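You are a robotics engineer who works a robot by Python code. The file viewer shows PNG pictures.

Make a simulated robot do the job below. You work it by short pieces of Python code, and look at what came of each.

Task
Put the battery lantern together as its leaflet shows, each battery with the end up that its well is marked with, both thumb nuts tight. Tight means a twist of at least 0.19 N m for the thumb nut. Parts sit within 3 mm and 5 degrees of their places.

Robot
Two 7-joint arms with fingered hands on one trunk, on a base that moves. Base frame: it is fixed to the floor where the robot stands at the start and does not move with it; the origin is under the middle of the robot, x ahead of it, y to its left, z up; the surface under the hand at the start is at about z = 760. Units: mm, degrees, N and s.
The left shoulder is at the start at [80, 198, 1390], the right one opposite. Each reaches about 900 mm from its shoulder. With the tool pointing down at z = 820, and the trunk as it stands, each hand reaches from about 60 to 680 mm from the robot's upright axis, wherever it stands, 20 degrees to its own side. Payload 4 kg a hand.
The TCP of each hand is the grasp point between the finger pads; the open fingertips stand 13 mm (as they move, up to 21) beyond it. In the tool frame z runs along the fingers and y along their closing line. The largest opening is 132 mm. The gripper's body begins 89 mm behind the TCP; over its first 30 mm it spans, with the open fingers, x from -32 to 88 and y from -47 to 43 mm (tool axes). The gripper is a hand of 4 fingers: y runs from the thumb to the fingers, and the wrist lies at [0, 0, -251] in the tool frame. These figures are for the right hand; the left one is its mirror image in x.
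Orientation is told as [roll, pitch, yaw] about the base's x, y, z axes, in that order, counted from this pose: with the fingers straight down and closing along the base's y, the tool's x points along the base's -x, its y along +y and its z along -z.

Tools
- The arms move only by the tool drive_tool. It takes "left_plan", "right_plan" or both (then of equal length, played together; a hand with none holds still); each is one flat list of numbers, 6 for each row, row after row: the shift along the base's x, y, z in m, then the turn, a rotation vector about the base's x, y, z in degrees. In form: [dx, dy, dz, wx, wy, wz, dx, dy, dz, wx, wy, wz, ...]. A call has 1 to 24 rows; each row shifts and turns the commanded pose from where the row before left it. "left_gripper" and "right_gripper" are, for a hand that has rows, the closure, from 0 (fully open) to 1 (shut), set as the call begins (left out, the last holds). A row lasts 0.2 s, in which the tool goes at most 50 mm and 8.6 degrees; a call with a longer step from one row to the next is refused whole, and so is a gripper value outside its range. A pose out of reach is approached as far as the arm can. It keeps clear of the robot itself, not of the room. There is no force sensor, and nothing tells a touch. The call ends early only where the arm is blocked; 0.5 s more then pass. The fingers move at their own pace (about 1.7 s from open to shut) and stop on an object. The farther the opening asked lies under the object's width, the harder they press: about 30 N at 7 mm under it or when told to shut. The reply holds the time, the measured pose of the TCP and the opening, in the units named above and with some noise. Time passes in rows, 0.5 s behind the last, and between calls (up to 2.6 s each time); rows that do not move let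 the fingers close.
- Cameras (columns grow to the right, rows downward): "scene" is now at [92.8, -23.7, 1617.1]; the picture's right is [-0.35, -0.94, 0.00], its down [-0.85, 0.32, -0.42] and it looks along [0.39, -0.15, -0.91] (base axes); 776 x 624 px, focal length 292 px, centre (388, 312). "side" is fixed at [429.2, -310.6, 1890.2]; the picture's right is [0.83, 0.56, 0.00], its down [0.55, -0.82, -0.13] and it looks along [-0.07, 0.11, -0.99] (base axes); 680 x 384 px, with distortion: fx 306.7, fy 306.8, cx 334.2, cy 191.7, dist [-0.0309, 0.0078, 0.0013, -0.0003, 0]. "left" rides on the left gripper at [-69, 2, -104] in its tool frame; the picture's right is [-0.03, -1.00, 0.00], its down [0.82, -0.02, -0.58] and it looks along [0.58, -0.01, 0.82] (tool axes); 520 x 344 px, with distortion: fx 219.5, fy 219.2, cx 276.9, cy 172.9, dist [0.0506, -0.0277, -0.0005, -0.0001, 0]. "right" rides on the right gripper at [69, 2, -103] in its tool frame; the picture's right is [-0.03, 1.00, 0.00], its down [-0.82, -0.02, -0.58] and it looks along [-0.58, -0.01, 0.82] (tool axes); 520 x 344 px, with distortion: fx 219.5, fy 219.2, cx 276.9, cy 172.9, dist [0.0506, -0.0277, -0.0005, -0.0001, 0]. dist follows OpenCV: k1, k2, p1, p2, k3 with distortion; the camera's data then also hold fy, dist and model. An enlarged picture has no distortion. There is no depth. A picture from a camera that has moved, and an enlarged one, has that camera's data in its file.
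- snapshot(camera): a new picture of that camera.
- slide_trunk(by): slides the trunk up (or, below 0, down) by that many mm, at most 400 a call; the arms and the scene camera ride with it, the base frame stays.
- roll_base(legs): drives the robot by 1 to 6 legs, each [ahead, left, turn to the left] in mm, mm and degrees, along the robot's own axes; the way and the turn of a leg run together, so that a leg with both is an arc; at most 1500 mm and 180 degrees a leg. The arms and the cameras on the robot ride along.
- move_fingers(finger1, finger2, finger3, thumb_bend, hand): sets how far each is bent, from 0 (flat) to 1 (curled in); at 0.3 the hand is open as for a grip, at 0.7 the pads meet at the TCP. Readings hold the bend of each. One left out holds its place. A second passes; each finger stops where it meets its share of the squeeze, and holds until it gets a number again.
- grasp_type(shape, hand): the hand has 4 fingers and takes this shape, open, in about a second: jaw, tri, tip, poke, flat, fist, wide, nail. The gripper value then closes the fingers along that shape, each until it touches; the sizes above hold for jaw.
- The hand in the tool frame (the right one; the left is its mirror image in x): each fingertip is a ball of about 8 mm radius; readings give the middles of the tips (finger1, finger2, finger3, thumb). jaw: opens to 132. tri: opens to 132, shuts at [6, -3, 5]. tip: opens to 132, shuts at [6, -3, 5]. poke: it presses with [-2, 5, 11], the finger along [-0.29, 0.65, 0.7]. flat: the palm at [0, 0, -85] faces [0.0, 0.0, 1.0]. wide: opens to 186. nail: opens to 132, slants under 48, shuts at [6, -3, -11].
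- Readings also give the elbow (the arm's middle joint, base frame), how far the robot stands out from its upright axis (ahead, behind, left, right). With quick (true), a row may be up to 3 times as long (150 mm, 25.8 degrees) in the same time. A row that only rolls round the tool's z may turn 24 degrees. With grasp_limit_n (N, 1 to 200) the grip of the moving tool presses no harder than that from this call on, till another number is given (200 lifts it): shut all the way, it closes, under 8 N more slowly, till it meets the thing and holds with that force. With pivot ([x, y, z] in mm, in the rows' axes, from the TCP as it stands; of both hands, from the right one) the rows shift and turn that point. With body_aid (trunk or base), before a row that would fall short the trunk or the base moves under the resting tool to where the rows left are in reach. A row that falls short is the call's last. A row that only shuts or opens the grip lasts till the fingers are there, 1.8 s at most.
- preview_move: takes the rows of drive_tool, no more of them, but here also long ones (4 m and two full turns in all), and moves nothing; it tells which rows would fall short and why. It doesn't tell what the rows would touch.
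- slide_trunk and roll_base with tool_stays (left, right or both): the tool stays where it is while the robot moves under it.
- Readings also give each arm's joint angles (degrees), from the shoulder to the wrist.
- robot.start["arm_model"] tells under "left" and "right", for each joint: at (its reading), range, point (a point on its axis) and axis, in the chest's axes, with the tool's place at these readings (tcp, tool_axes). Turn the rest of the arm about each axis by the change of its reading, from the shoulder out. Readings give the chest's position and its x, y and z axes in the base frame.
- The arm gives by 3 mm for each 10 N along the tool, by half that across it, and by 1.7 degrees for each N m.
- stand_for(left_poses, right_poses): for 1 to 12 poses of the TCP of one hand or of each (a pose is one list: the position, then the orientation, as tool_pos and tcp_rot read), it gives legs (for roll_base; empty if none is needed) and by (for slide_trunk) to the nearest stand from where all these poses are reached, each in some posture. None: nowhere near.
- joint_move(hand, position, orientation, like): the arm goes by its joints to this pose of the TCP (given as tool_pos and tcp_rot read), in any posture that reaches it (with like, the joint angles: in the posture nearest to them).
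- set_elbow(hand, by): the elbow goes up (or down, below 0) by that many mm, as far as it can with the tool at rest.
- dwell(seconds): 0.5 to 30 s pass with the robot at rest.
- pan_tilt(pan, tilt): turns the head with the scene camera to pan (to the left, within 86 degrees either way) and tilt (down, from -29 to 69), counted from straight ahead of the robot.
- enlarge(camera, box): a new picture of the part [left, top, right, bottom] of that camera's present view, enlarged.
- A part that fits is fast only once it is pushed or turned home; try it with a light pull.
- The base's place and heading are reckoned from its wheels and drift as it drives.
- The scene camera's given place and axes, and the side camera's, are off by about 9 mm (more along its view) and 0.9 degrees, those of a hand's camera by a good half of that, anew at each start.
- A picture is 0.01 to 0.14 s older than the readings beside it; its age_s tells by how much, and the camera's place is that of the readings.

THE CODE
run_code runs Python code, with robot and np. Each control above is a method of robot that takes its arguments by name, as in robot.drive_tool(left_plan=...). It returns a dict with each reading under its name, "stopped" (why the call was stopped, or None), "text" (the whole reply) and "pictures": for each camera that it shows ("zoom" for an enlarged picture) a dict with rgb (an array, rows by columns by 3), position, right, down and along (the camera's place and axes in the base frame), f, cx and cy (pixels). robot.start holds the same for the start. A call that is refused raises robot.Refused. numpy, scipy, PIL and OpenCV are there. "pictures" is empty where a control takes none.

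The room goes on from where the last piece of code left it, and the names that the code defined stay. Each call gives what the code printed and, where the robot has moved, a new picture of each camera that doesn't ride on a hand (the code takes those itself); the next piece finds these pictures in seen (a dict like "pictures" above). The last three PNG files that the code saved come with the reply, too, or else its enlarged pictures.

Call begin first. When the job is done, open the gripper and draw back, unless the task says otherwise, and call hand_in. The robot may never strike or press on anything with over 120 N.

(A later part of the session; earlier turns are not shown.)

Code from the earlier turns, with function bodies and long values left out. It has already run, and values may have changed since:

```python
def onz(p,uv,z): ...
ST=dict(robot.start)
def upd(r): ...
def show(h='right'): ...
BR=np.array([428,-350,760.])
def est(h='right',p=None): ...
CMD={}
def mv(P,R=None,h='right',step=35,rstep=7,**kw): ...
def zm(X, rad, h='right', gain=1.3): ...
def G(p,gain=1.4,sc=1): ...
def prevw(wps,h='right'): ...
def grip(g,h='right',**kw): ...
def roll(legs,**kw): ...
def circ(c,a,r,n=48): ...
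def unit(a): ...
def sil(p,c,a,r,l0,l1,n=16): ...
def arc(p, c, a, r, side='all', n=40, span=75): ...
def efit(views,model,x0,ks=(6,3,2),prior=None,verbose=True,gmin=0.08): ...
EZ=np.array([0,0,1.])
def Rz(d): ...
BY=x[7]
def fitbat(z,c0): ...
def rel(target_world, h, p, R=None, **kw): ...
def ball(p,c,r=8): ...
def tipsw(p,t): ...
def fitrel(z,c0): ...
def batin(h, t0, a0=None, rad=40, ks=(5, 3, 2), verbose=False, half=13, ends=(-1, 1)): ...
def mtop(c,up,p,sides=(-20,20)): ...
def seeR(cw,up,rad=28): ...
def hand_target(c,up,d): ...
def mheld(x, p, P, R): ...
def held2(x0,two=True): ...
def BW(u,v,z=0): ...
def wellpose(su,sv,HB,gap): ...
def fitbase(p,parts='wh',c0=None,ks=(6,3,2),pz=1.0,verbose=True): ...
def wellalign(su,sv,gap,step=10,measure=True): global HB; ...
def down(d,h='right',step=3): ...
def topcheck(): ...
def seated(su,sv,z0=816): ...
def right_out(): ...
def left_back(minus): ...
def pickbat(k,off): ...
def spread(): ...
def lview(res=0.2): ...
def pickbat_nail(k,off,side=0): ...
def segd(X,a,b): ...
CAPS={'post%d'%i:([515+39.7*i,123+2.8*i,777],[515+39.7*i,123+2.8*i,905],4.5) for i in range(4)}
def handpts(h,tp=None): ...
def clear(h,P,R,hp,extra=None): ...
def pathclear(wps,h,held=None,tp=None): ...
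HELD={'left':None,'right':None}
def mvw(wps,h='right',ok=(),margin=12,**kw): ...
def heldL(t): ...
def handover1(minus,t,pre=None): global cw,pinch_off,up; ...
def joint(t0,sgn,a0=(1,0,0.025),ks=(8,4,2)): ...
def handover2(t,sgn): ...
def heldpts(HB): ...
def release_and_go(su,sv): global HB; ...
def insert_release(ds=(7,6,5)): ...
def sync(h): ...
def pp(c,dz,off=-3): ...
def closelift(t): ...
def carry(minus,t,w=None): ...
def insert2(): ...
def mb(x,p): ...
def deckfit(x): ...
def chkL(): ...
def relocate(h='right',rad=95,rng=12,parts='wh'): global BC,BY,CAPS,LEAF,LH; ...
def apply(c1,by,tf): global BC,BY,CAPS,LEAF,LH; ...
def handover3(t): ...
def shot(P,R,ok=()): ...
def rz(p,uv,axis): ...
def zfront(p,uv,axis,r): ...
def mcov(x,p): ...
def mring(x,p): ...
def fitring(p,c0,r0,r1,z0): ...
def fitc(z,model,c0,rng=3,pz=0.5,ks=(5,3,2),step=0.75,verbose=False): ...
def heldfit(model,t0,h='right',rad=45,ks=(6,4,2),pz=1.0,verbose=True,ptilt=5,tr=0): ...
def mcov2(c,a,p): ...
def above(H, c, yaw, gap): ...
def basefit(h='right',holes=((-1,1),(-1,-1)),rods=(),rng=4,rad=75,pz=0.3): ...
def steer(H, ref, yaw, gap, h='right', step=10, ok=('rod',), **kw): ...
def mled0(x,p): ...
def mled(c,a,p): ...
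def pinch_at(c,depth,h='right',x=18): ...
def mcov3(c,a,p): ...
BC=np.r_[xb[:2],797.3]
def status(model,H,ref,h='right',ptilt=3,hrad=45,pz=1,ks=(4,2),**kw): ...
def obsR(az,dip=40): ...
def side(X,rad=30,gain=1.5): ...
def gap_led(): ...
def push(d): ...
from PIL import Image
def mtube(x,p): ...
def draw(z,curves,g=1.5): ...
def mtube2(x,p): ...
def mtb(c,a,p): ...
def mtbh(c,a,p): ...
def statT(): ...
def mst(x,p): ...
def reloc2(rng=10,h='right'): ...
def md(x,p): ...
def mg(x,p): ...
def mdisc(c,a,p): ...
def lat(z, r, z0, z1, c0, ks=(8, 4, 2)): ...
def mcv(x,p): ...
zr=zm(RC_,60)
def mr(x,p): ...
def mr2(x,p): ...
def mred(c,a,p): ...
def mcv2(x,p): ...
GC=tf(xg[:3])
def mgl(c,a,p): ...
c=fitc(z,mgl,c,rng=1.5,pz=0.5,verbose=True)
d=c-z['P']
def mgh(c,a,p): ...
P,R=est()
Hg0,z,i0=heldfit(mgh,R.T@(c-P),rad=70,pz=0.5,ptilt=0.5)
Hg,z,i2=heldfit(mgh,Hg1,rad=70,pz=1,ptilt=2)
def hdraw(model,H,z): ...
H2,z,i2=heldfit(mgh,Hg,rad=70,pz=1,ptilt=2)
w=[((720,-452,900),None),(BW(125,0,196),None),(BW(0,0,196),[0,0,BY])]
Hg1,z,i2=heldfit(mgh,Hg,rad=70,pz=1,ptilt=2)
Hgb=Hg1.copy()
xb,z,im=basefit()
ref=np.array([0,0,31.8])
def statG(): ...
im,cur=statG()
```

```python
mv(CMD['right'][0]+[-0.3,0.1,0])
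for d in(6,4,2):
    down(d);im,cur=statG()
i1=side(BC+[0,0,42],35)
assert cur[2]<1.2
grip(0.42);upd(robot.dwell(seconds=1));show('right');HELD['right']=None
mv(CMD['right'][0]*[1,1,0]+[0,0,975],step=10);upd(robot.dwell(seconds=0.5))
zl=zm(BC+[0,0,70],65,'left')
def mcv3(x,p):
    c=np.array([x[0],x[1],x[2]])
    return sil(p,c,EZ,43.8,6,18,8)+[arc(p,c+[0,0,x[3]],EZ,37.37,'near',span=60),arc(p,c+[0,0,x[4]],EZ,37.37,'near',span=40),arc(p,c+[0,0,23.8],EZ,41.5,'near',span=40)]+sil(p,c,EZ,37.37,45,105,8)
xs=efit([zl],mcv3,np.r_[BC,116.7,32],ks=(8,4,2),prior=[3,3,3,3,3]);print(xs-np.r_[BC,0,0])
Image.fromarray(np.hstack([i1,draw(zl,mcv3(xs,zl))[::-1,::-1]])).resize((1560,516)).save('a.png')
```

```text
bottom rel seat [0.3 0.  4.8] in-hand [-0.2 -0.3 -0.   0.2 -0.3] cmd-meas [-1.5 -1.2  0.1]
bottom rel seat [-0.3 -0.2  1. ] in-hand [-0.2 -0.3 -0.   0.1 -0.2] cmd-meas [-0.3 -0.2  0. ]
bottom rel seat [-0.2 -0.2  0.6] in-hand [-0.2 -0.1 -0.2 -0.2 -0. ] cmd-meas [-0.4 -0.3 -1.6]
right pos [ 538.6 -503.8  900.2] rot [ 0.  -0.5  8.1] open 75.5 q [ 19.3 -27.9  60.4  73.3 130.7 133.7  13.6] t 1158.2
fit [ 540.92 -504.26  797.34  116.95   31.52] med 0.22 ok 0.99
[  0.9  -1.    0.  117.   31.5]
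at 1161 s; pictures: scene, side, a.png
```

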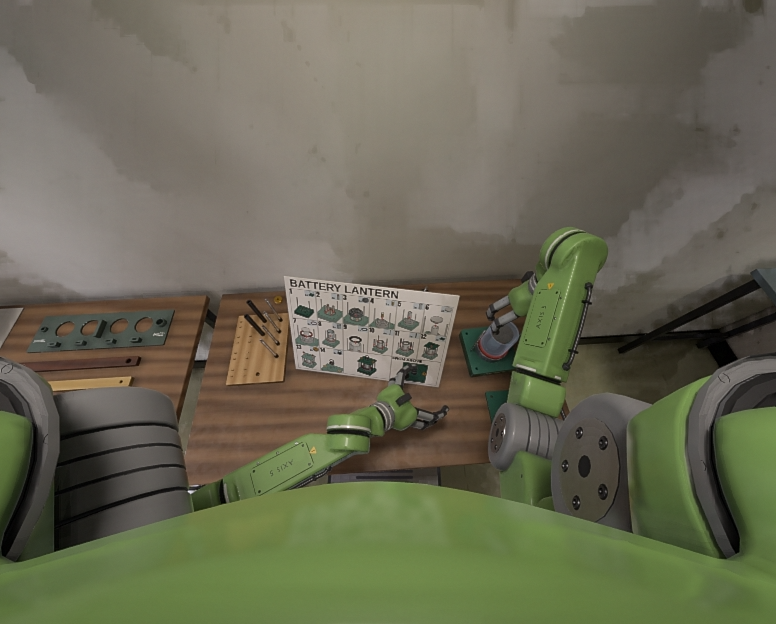

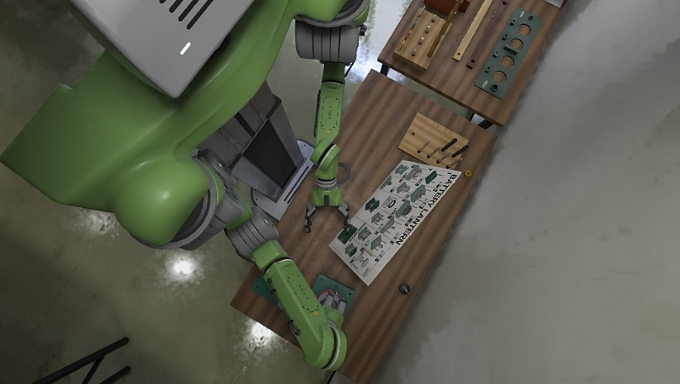

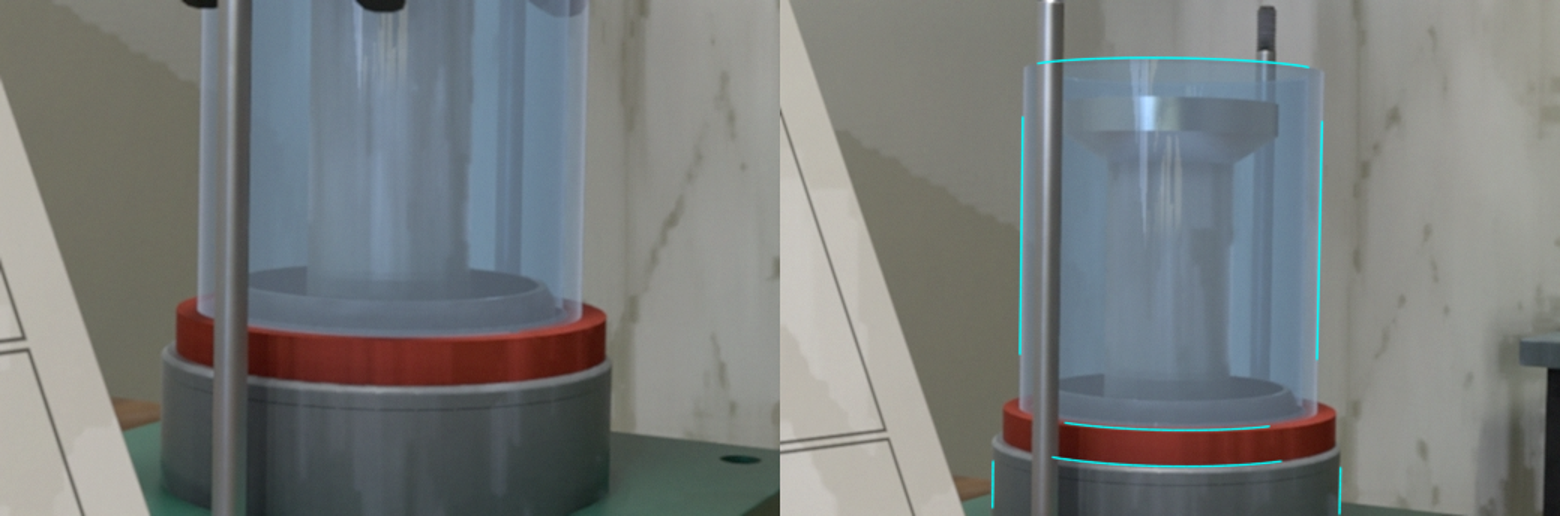

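```python
CAPS['lan']=(BC+[0,0,10],BC+[0,0,85],42)
w=[((410,-110,885),obsR(-80,42))]
print({k:round(v) for k,v in pathclear(w,'left').items() if v<90});mvw(w,'left',step=25);show('left')
d=np.array([-200,230,0])
for h in('left','right'):
    print(h,{k:round(v) for k,v in pathclear([(CMD[h][0]+d,None)],h).items() if v<90})
roll([[-200,230,0]]);show('left');show('right')
grip(0.27)
BR=np.array([319,-103,772.])
mvw([((322,-108,860),[0,0,0])],step=20);upd(robot.dwell(seconds=0.5));show('right')
zr=zm(BR,60);zl=zm(BR,45,'left')
Image.fromarray(np.hstack([G(zr,1.8),G(zl,1.8)[::-1,::-1]])).resize((1560,516)).save('a.png')
```

```text
{'leaflet': 45, 'table': 88}
Traceback (most recent call last):
  File "code171", line 3, in <module>
    print({k:round(v) for k,v in pathclear(w,'left').items() if v<90});mvw(w,'left',step=25);show('left')
                                                                       ~~~^^^^^^^^^^^^^^^^^^
  File "code71", line 52, in mvw
    return mvw0(wps,h,**kw)
  File "code18", line 20, in mvw
    if not t.startswith('every'): raise RuntimeError(t)
                                  ^^^^^^^^^^^^^^^^^^^^^
RuntimeError: left hand would fall short: row 1 (row 1: the arm would meet the robot's body; short by 52.0 mm and 7.0 degrees; the last pose is in reach with the trunk moved by -100.0 mm; with body_aid the robot looks for a place from which the rows are in reach)
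at 1161 s; pictures: scene, side
```

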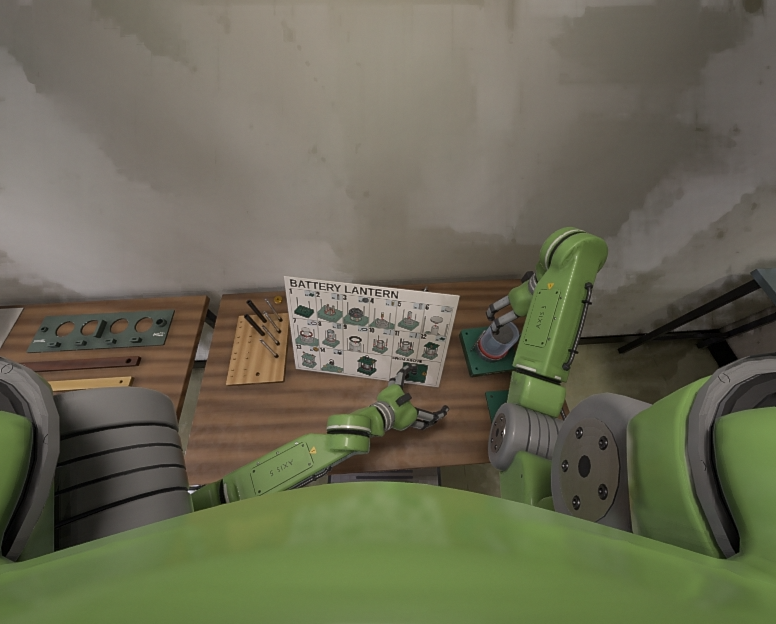

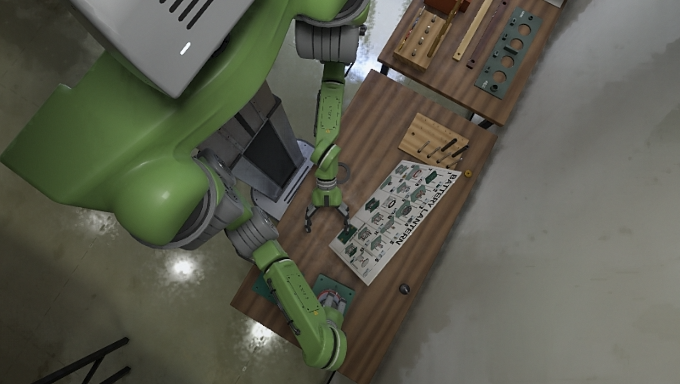

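```python
d=np.array([-200,230,0])
for h in('left','right'):
    print(h,{k:round(v) for k,v in pathclear([(CMD[h][0]+d,None)],h).items() if v<90})
roll([[-200,230,0]]);show('left');show('right')
w=[((300,-40,885),obsR(-65,42)),((320,90,875),obsR(-88,42))]
print(prevw(w,'left'),{k:round(v) for k,v in pathclear(w,'left').items() if v<90});mvw(w,'left',step=25);show('left')
grip(0.27)
BR=np.array([319,-103,772.])
mvw([((325,-110,860),[0,0,0])],step=20);upd(robot.dwell(seconds=0.5));show('right')
zr=zm(BR,60);zl=zm(BR,45,'left')
Image.fromarray(np.hstack([G(zr,1.8),G(zl,1.8)[::-1,::-1]])).resize((1560,516)).save('a.png')
```

```text
left {'leaflet': 53, 'table': 88}
right {'leaflet': 34, 'lan': 37, 'rod+1': 24, 'rod-1': 29}
base [ 130.6 -193.     0.6] -> [-73.4, 27.7, 0.8] None
left pos [192.8 -67.2 875.3] rot [  0.1  51.8 125.3] open 104.6 q [-62.1 -44.1  20.4 110.3   1.4 -41.  -67.7] t 1164.0
right pos [ 339.9 -277.8  974.7] rot [ 0.  -0.3  8.3] open 75.6 q [ 19.2 -32.9  77.   69.4 119.1 149.2   2.1] t 1164.0
every row is in reach {'table': 88}
left pos [321.   88.  874.8] rot [-0.3 48.3 92. ] open 104.6 q [   8.6  -19.9   27.6   86.7   90.  -121.3 -139.9] t 1167.2
right pos [ 326.1 -109.   859.2] rot [-0.1  0.   0.2] open 93.7 q [-10.1 -25.9  44.6  84.7 132.8 130.   53.5] t 1171.4
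at 1171 s; pictures: scene, side, a.png
```

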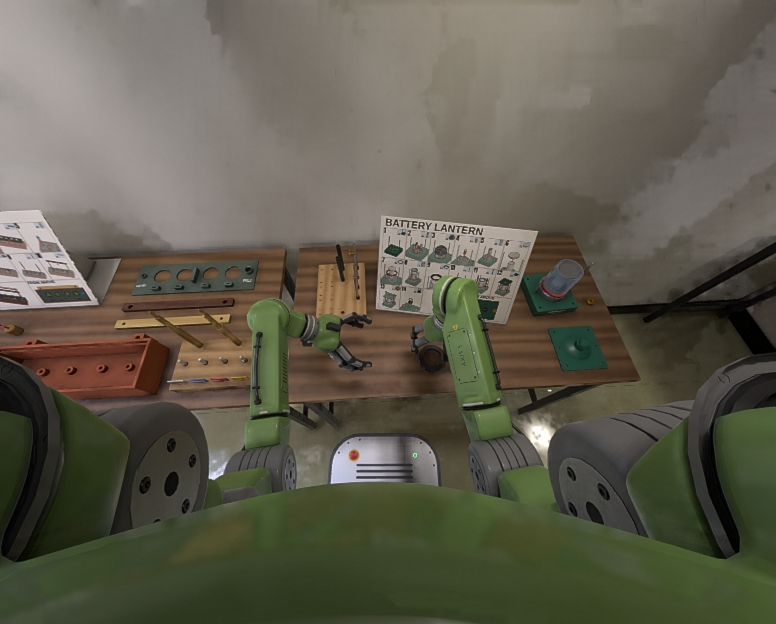

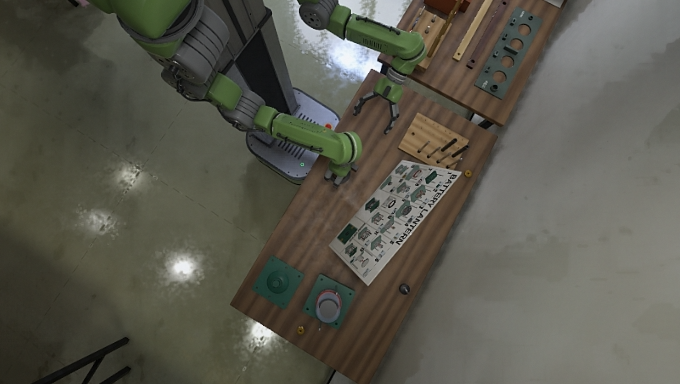

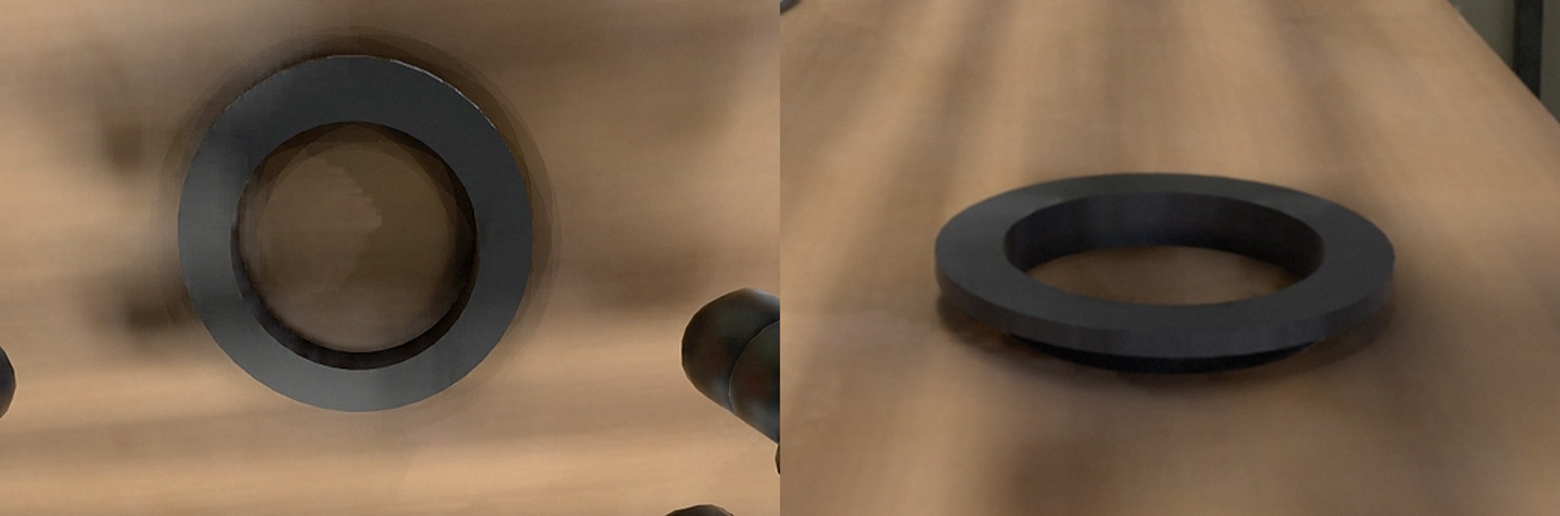

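```python
def mb(x,p):
    c=np.array(x[:3])
    o=[circ(c,EZ,x[3]),circ(c,EZ,x[4]),arc(p,c-[0,0,x[6]],EZ,x[4],'far',span=45)]
    if p['position'][2]<930:o+=[arc(p,c-[0,0,x[5]],EZ,x[3],'near',span=60),arc(p,c-[0,0,x[6]],EZ,x[7],'near',span=35)]
    return o
r0=onz(zr,(356/1.5,235/1.5),773);print(r0)
x=efit([zr,zl],lambda x,p:mb(x,p)[:2],np.r_[r0,41.5,29,4,12,32],ks=(14,8,4),prior=[9,9,9,3,3,1,1,1])
xb_=efit([zr,zl],mb,x,ks=(5,3,2),prior=[9,9,9,3,3,3,3,3])
a_=np.hstack([draw(zr,mb(xb_,zr),1.8),draw(zl,mb(xb_,zl),1.8)[::-1,::-1]])
BR=xb_[:3].copy();KO,KI,KT,KH,KL=xb_[3:]
def mblk(c,a,p):
    a=unit(a);return [arc(p,c,a,KO,'far',span=25),circ(c,a,KI),arc(p,c,a,KO,'near',span=25)]
grip(0.33)
mvw([(CMD['right'][0]+np.array([BR[0],BR[1],795])-zr['P'],None)],step=15);upd(robot.dwell(seconds=0.5));show('right')
z=zm(BR,60);c=fitc(z,mblk,BR,rng=1.5,pz=0.3,verbose=True);print(c-z['P'])
Image.fromarray(np.vstack([a_,np.hstack([draw(z,mblk(c,EZ,z)),side(BR,50)])])).resize((1560,1032)).save('a.png')
```

```text
[ 313.6 -110.4  773. ]
fit [ 319.17 -110.94  771.95   40.94   28.68    4.     12.     32.  ] med 0.54 ok 0.91
fit [ 319.21 -110.95  771.91   40.81   28.68    3.87   10.76   36.35] med 0.37 ok 0.9
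right pos [ 319.9 -110.1  794.6] rot [-0.1  0.   0.2] open 85.5 q [-10.1 -22.1  34.   82.  141.8 114.9  62.4] t 1174.2
fit [ 318.89 -111.09  772.54] med 0.26 ok 0.99
[ -1.4  -0.4 -21.9]
at 1174 s; pictures: scene, side, a.png
```

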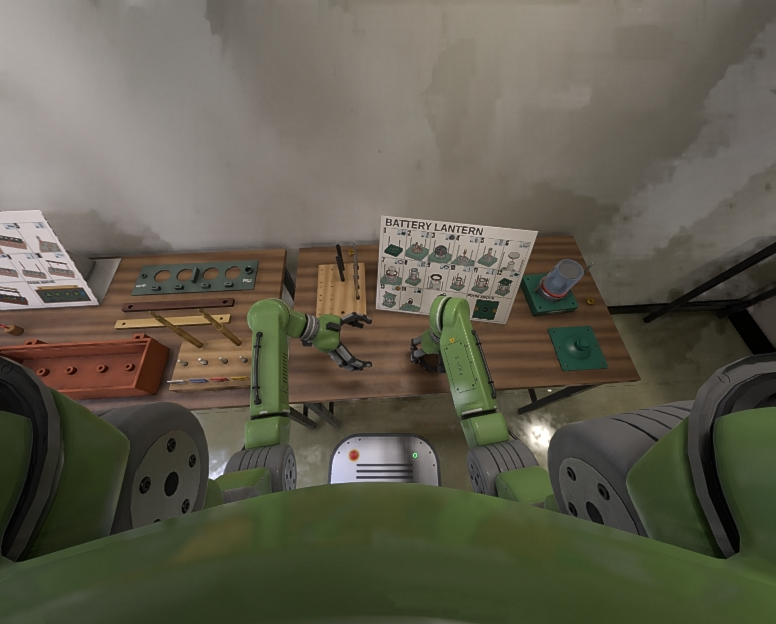

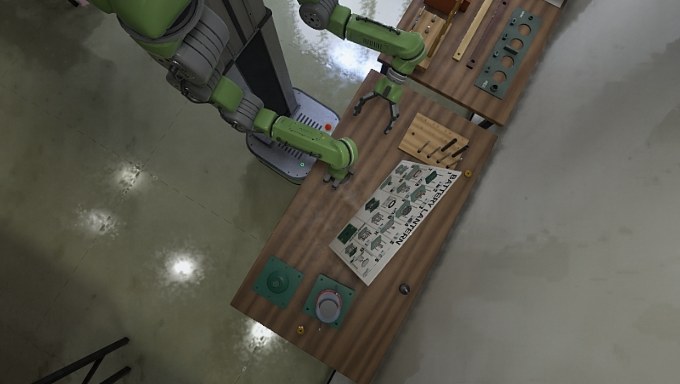

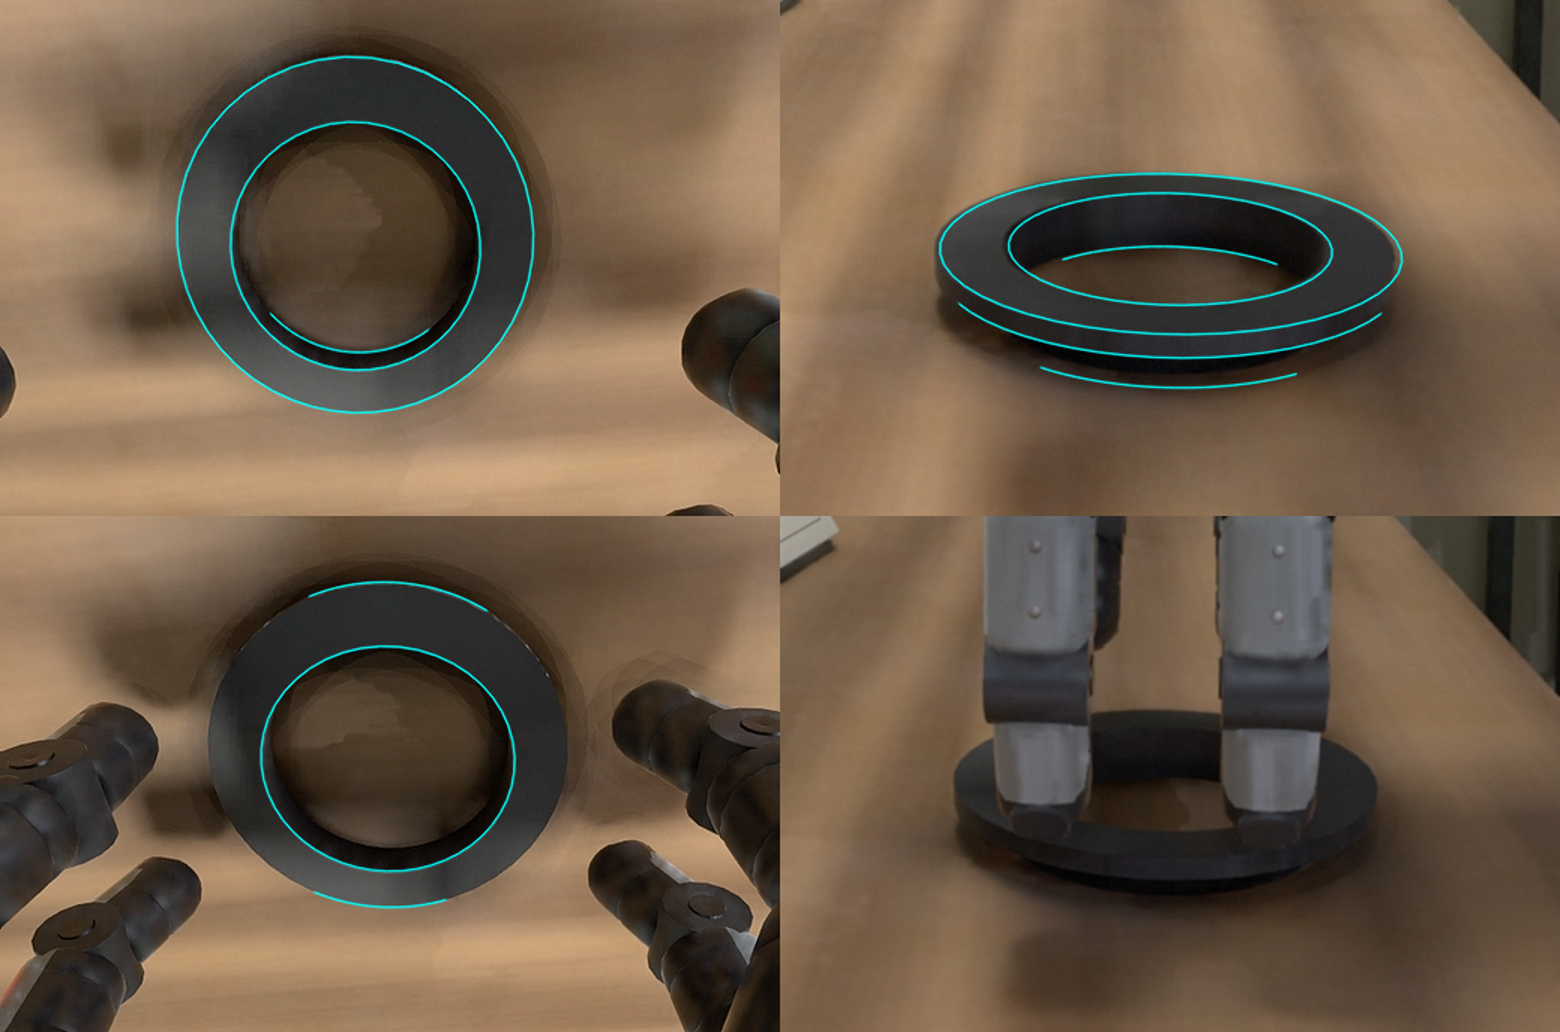

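```python
rel([c[0],c[1],c[2]+3.3],'right',z,step=5);upd(robot.dwell(seconds=0.5))
z=zm(BR,60);c=fitc(z,mblk,c,rng=0,pz=1);d=c-z['P'];print(d,z['P'],CMD['right'][0]-z['P'])
if np.hypot(*d[:2])>0.8 or abs(d[2]+3.3)>0.6: mv(CMD['right'][0]+[d[0],d[1],d[2]+3.3]);upd(robot.dwell(seconds=0.5))
P,R=est();Hk0,z,i0=heldfit(mblk,R.T@(c-P),rad=60,pz=1,ptilt=0.3)
grip(1.0,grasp_limit_n=7);upd(robot.dwell(seconds=1.5));print(ST['right_fingertips'],ST['right_opening'])
Hk1,z,i1=heldfit(mblk,Hk0,rad=60,pz=1,ptilt=2)
mv(CMD['right'][0]+[0,0,15],step=3);upd(robot.dwell(seconds=2))
Hk,z,i2=heldfit(mblk,Hk1,rad=60,pz=2,ptilt=2);print(ST['right_fingertips'])
Image.fromarray(np.hstack([hdraw(mblk,Hk,z),side(BR+[0,0,10],50)])).resize((1560,516)).save('a.png')
```

```text
[ 0.   0.6 -3.3] [ 318.  -112.1  776.5] [-1.6 -0.   0.4]
held [-0.05  0.65  3.37  0.01 -0.08] 1.42
[[18.0, 41.2, 5.5], [-17.1, 41.2, 5.0], [-18.2, -42.5, 4.7], [19.5, -42.9, 4.7]] 68.3
held [ 0.46 -1.16  2.98 -0.14 -0.1 ] 1.37
held [-0.28 -1.3   3.48 -0.55 -0.17] 1.5
[[18.0, 41.2, 5.5], [-17.1, 41.2, 5.0], [-18.2, -42.5, 4.7], [19.5, -42.9, 4.7]]
at 1182 s; pictures: scene, side, a.png
```

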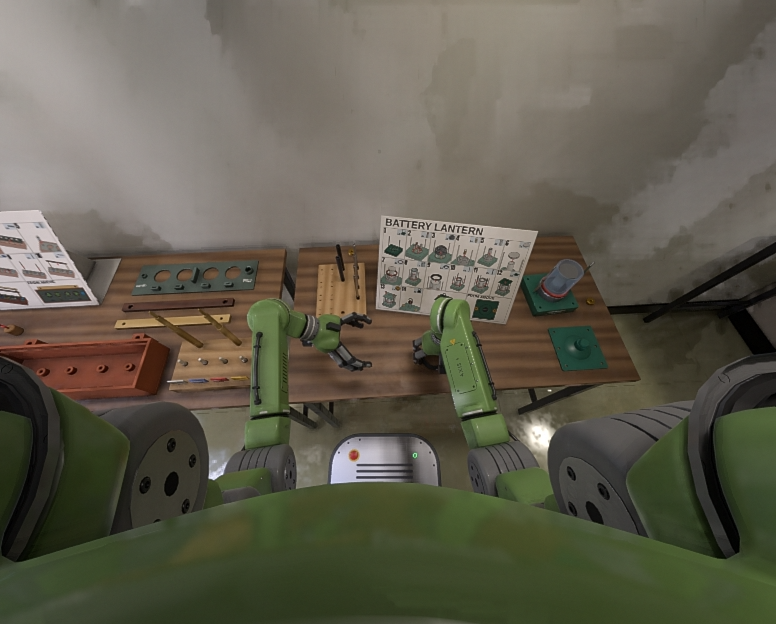

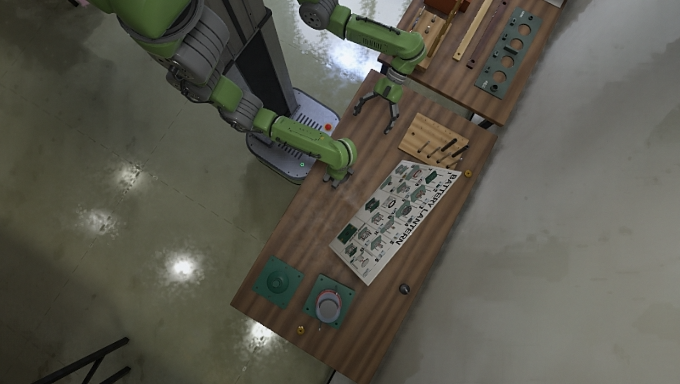

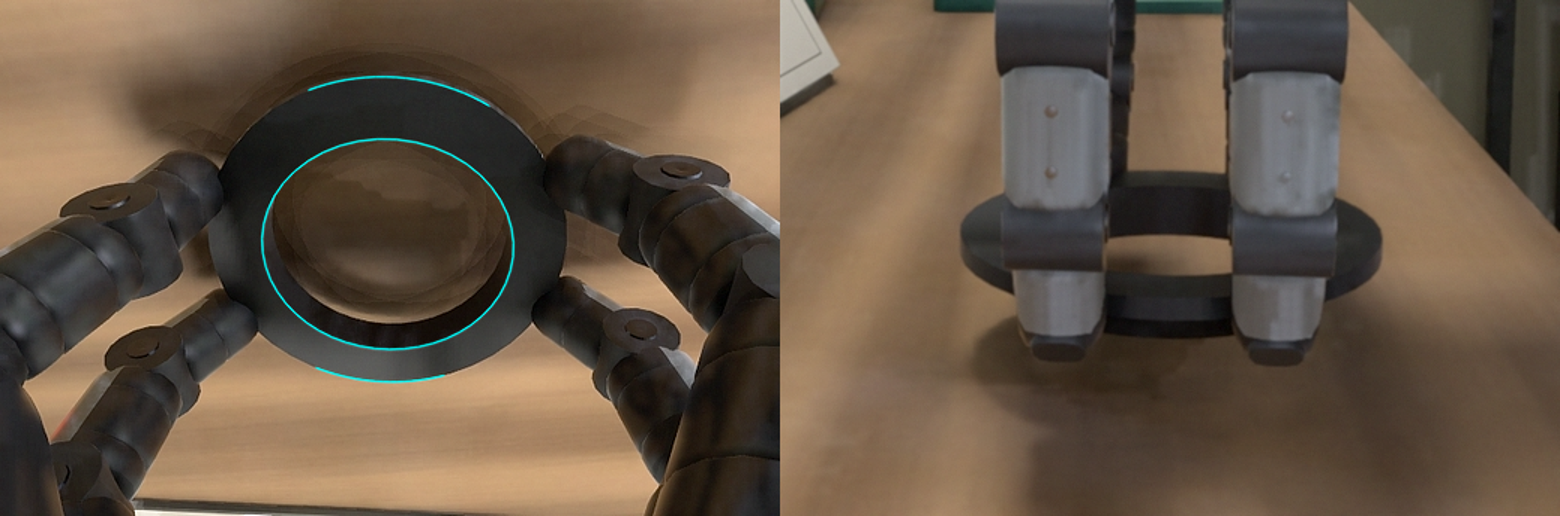

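```python
HELD['right']=np.array([[37*np.cos(t),37*np.sin(t),9,6] for t in np.linspace(0,6.28,16)])
mvw([((325,-120,860),None),((340,-275,975),[0,0,BY])],step=16);upd(robot.dwell(seconds=0.5))
H2,z,i2=heldfit(mblk,Hk,rad=60,pz=2,ptilt=2)
mvw([((300,-40,885),obsR(-65,42)),((193,-67,875),obsR(-55,38))],'left',step=25);show('left')
def goto(x,y,hd=None,margin=15):
    b=np.array(ST['robot x, y, heading']);d=np.array([x-b[0],y-b[1],0])
    for h in('left','right'):
        cl={k:round(v) for k,v in pathclear([(CMD[h][0]+d,None)],h,HELD[h]).items() if v<70};print(h,cl)
        assert all(v>=margin for v in cl.values()),'too near'
    l=Rz(-b[2])@d;roll([[float(l[0]),float(l[1]),0]])
goto(130,-195);show('right')
H2,z,i2=heldfit(mblk,Hk,rad=60,pz=2,ptilt=2)
c1,by,tf,im=reloc2(12)
Image.fromarray(np.hstack([im,side(BC+[0,0,120],80)])).resize((1560,516)).save('a.png')
```

```text
held [-0.25 -1.12  3.39 -0.83 -0.86] 0.57
left pos [193.5 -67.9 876.4] rot [  0.1  51.8 125.1] open 104.6 q [-62.2 -45.2  22.5 109.1   1.4 -40.8 -67.9] t 1189.5
left {'leaflet': 46}
right {'leaflet': 35, 'lan': 36, 'rod+1': 22, 'rod-1': 32}
base [-73.4  27.6   0.8] -> [125.4, -191.0, 0.8] None
right pos [ 543.6 -486.9  972.8] rot [-0.2 -0.1  8.6] open 0.0 q [ 18.3 -31.3  74.3  71.3 116.7 151.6   0.9] t 1193.1
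held [-0.91 -0.7   3.18 -0.97 -2.07] 0.63
fit [ 539.09 -502.15  797.29    8.14] med 0.25 ok 0.88
shift [-0.9  1.1  0. ] 0.03
at 1193 s; pictures: scene, side, a.png
```

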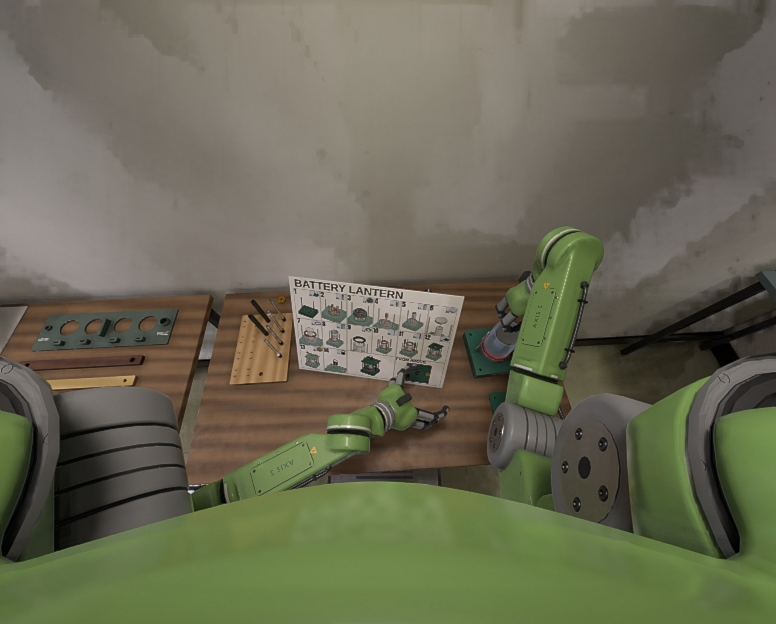

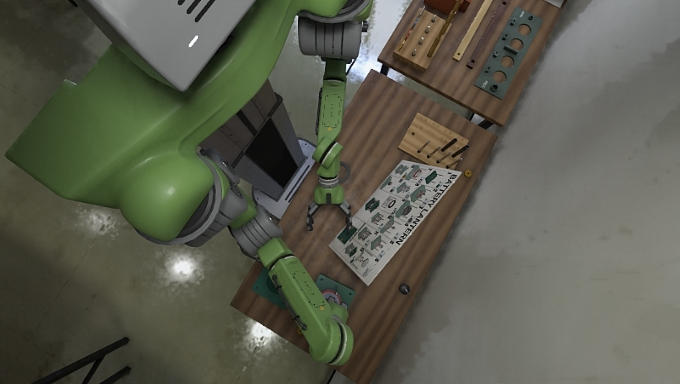

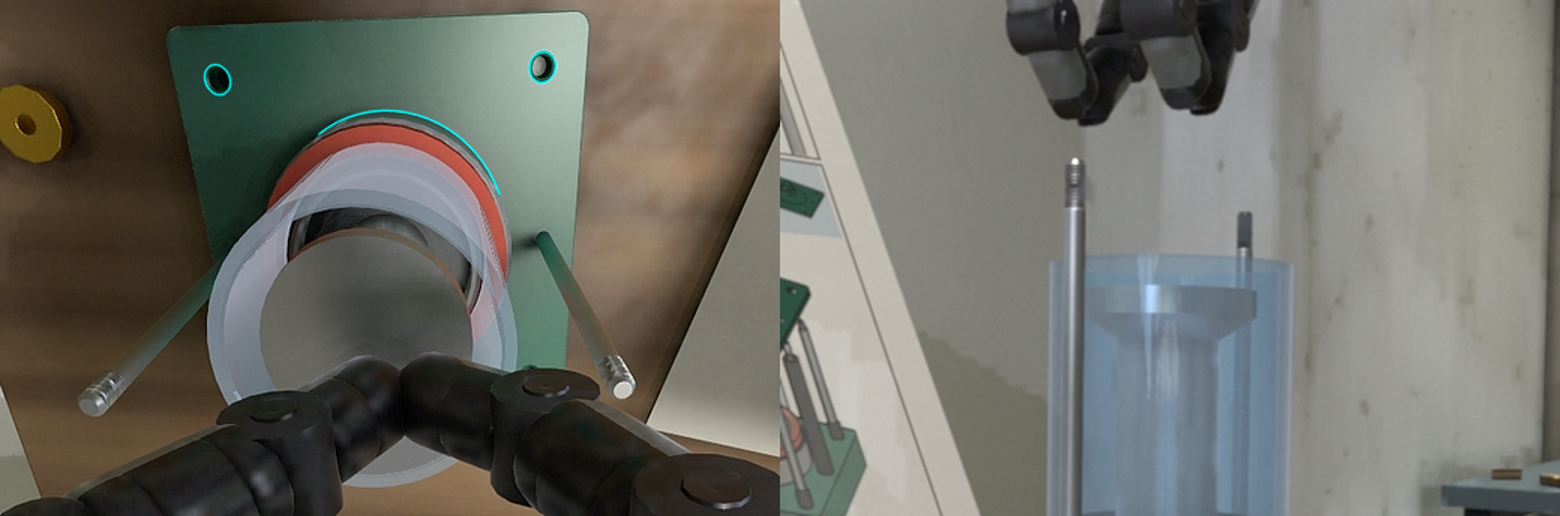

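```python
HELD['right']=None;apply(c1,by,tf)
z1=robot.enlarge(camera='side',box=[290,130,400,220])['pictures']['zoom']
z2=robot.enlarge(camera='scene',box=[290,370,450,490])['pictures']['zoom']
Image.fromarray(z1['rgb']).save('a.png');Image.fromarray(z2['rgb']).save('b.png')
```

```text
at 1193 s; pictures: a.png, b.png
```

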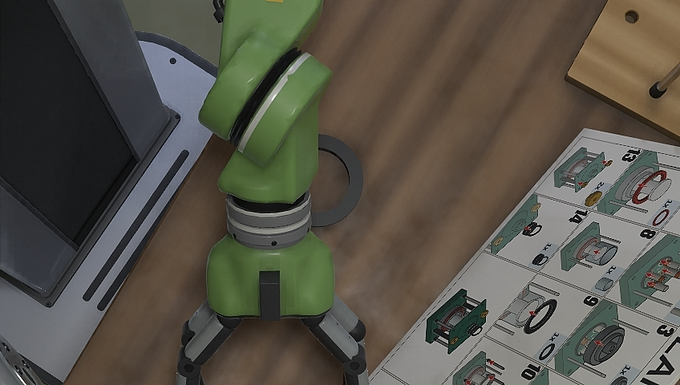

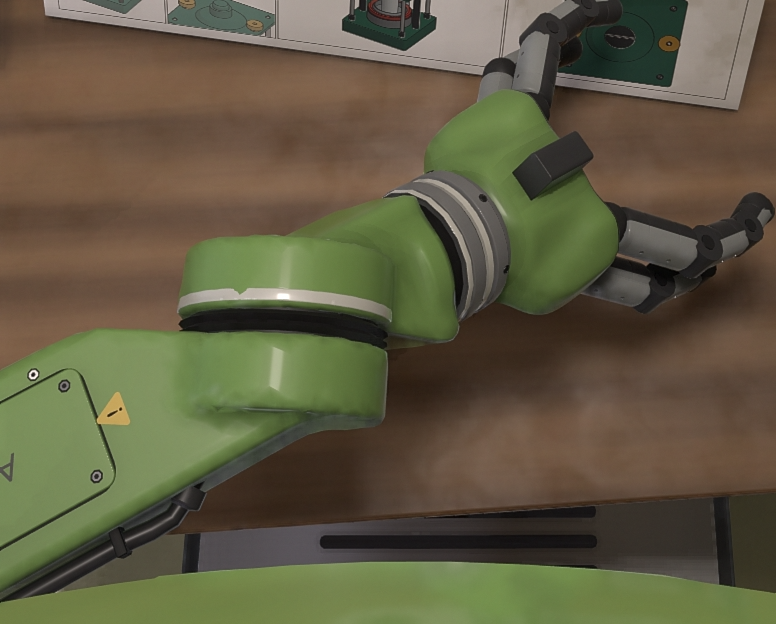

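```python
goto(-72,30)
w=[((300,-40,885),obsR(-65,42)),((320,90,875),obsR(-88,42))]
mvw(w,'left',step=25)
grip(0.33)
mvw([((325,-110,860),[0,0,0])],step=20);upd(robot.dwell(seconds=0.5));show('right')
zr=zm(BR,60);zl=zm(BR,45,'left')
c=fitc(zr,mblk,BR,rng=14,pz=0.3,verbose=True,step=1.5,ks=(6,3,2));print(c-BR)
Image.fromarray(np.hstack([draw(zr,mblk(c,EZ,zr),1.8),G(zl,1.8)[::-1,::-1]])).resize((1560,516)).save('a.png')
```

```text
left {'leaflet': 54}
right {'leaflet': 39, 'lan': 37, 'rod+1': 20, 'rod-1': 64}
base [ 125.4 -191.     0.8] -> [-66.5, 25.9, 1.0] None
right pos [ 325.  -109.4  859.3] rot [ 0.2  0.4 -0.1] open 85.2 q [-10.1 -26.6  43.6  86.2 133.2 130.1  54.1] t 1203.2
fit [ 317.02 -109.3   771.78] med 0.24 ok 1.0
[-2.2  1.6 -0.1]
at 1203 s; pictures: scene, side, a.png
```

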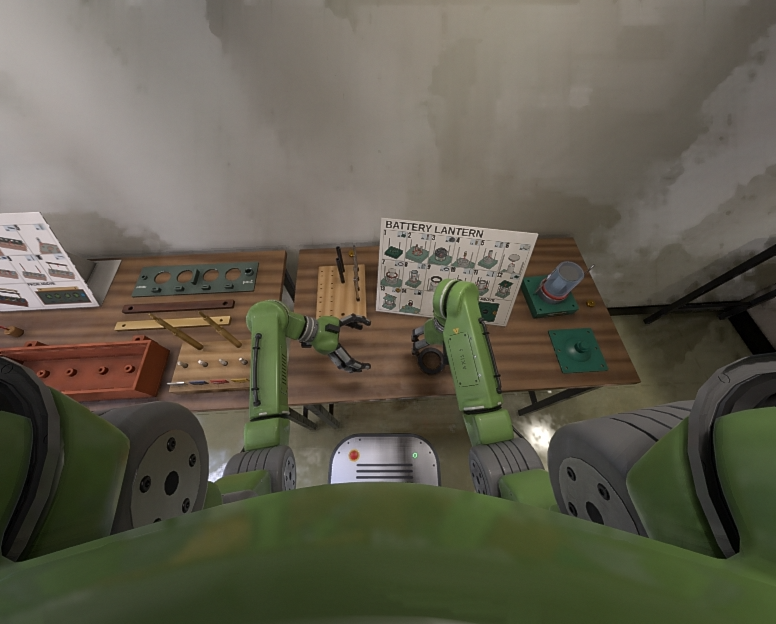

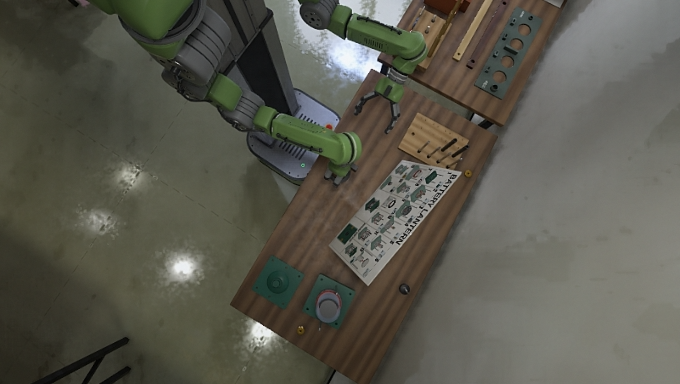

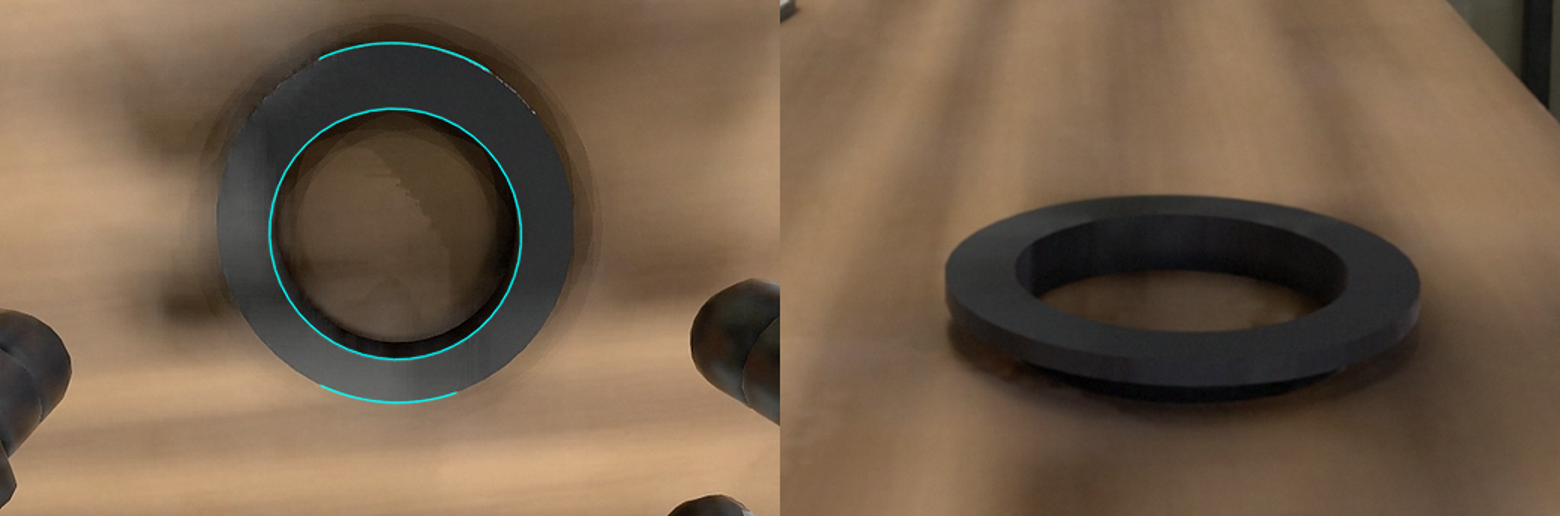

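```python
BR=c.copy()
rel([c[0],c[1],790],'right',zr,R=[0,0,0],step=15);upd(robot.dwell(seconds=0.5))
z=zm(BR,60);c=fitc(z,mblk,c,rng=1.5,pz=0.5)
rel([c[0],c[1],c[2]+4],'right',z,step=5);upd(robot.dwell(seconds=0.5))
for d in(0,1.5,1.5):
    if d:down(d)
    z=zm(BR,60);c=fitc(z,mblk,c,rng=0,pz=1);print(c-z['P'],z['P'],CMD['right'][0]-z['P'])
P,R=est();Hk0,z,i0=heldfit(mblk,R.T@(c-P),rad=60,pz=1,ptilt=0.3)
grip(1.0,grasp_limit_n=7);upd(robot.dwell(seconds=1.5));print(ST['right_fingertips'],ST['right_opening'])
Hk,z,i1=heldfit(mblk,Hk0,rad=60,pz=1,ptilt=2)
mv(CMD['right'][0]+[0,0,7],step=2)
ims=[]
for i in range(6):
    Hk,z,i2=heldfit(mblk,Hk,rad=60,pz=2,ptilt=3);print('   ',ST['time_s'],ST['right_opening'],ST['right_bend']);ims.append(hdraw(mblk,Hk,z))
    upd(robot.dwell(seconds=1.5))
Image.fromarray(np.vstack([np.hstack(ims[:3]),np.hstack(ims[3:])])).save('a.png')
```

```text
[-0.  -0.2 -4.3] [ 316.1 -109.1  776. ] [ 0.4 -0.1  0.2]
[ 0.1 -0.3 -2.8] [ 315.7 -109.3  774.3] [0.8 0.1 0.4]
[-0.7  0.  -1.9] [ 317.  -109.7  774.2] [-0.5  0.4 -1.1]
held [ 0.65  0.04  1.79 -0.01 -0.06] 1.35
[[18.2, 40.3, 4.9], [-18.2, 40.2, 5.0], [-18.2, -44.2, 5.1], [18.6, -43.6, 4.9]] 68.6
held [ 0.28 -1.93  1.87 -0.23 -0.23] 1.34
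held [ 0.3  -1.85  1.97 -0.07 -0.05] 1.41
    1212.5 68.6 [0.51, 0.5, 0.48, 0.49]
held [ 0.31 -1.84  1.98 -0.08 -0.01] 1.41
    1214.0 68.6 [0.51, 0.5, 0.48, 0.49]
held [ 0.26 -1.85  2.1   0.07 -0.1 ] 1.41
    1215.5 68.6 [0.51, 0.5, 0.48, 0.49]
held [ 0.31 -1.83  2.03  0.04 -0.12] 1.43
    1217.0 68.6 [0.51, 0.5, 0.48, 0.49]
held [ 0.29 -1.85  2.06  0.05 -0.18] 1.43
    1218.5 68.6 [0.51, 0.5, 0.48, 0.49]
held [ 0.31 -1.72  2.1   0.02  0.23] 1.42
    1220.0 68.6 [0.51, 0.5, 0.48, 0.49]
at 1222 s; pictures: scene, side, a.png
```

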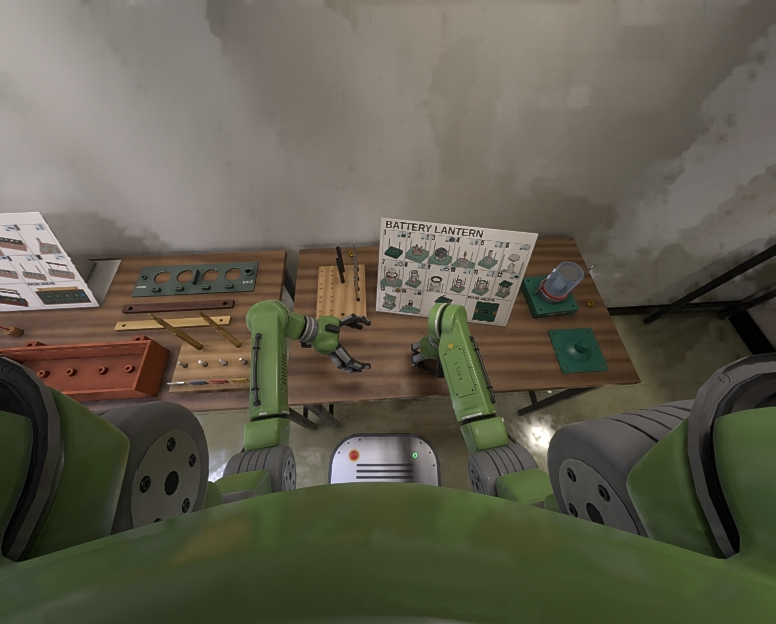

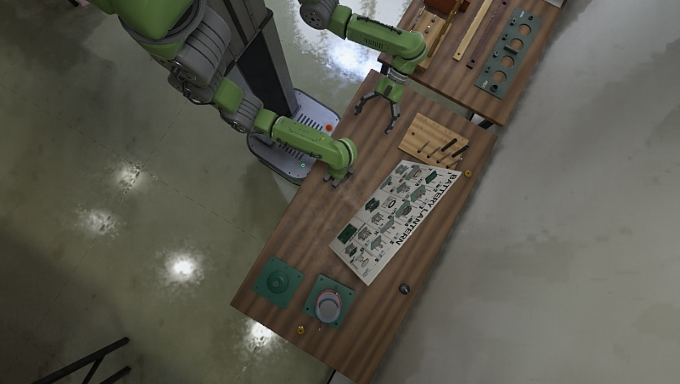

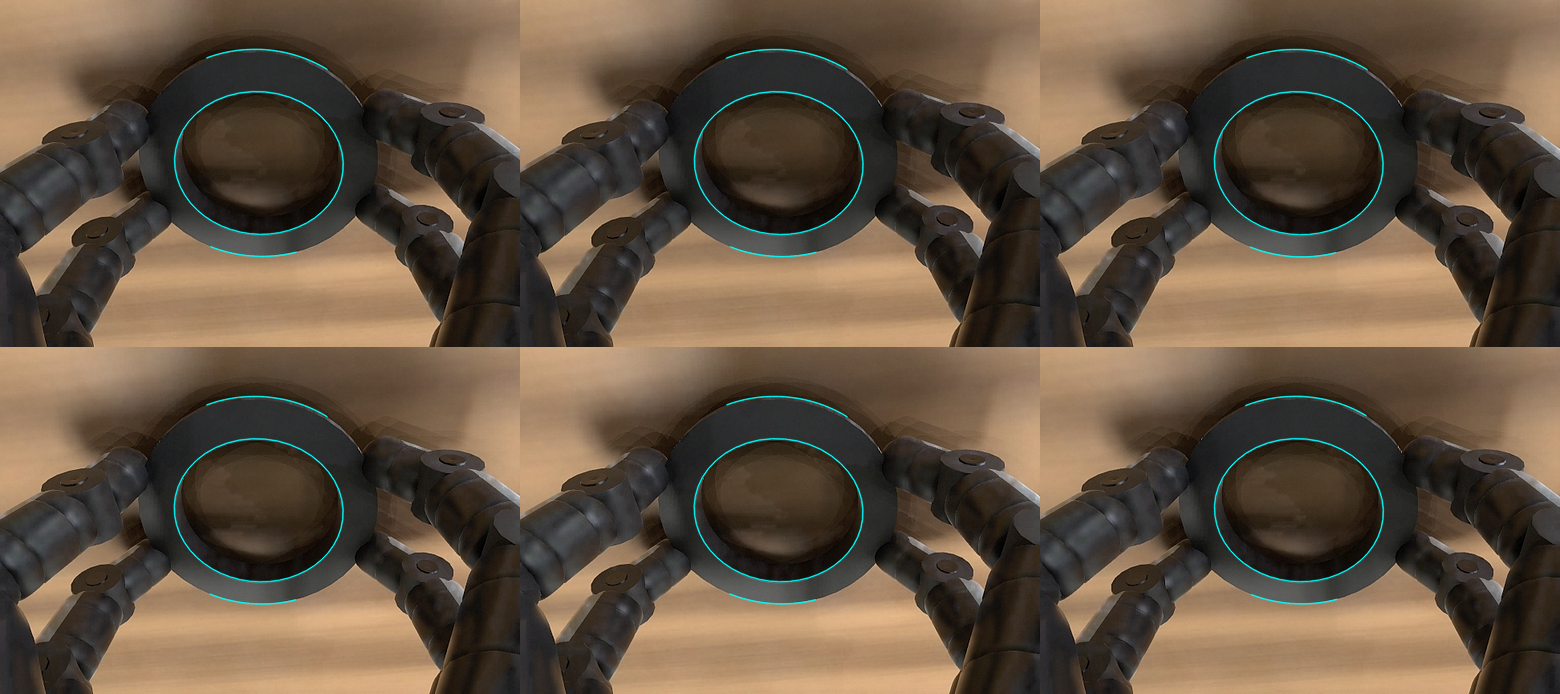

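```python
def chk(model,H,rad=60,tol=0.8,omin=None,h='right'):
    H2,z,i2=heldfit(model,H,h,rad=rad,pz=2,ptilt=3);o=ST[h+'_opening']
    print('   t',ST['time_s'],'open',o)
    assert omin is None or o>omin,'lost'
    assert np.abs(H2[:3]-H[:3]).max()<tol,'moved'
    return H2,z
HELD['right']=None
Hk,z=chk(mblk,Hk,omin=60)
p0=CMD['right'][0].copy()
mv(p0+[0,0,14],step=14);mv(p0,step=14);Hk,z=chk(mblk,Hk,omin=60)
mv(p0+[12,-80,3],step=16);Hk,z=chk(mblk,Hk,omin=60)
mv(p0+[22,-165,5],R=[0,0,BY],step=16);upd(robot.dwell(seconds=1));Hk,z=chk(mblk,Hk,omin=60)
Image.fromarray(hdraw(mblk,Hk,z)).save('a.png')
```

```text
held [ 0.3  -1.71  1.85  0.38  0.4 ] 1.44
   t 1221.5 open 68.7
held [ 0.32 -1.79  1.76  0.4   0.14] 1.38
   t 1222.9 open 68.7
held [-0.7  -2.13  2.55  0.57 -0.35] 1.52
   t 1224.6 open 69.2
Traceback (most recent call last):
  File "code179", line 11, in <module>
    mv(p0+[12,-80,3],step=16);Hk,z=chk(mblk,Hk,omin=60)
                                   ~~~^^^^^^^^^^^^^^^^^
  File "code179", line 5, in chk
    assert np.abs(H2[:3]-H[:3]).max()<tol,'moved'
           ^^^^^^^^^^^^^^^^^^^^^^^^^^^^^^
AssertionError: moved
at 1225 s; pictures: scene, side, 2760_zoom.png, 2765_zoom.png, 2769_zoom.png
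```

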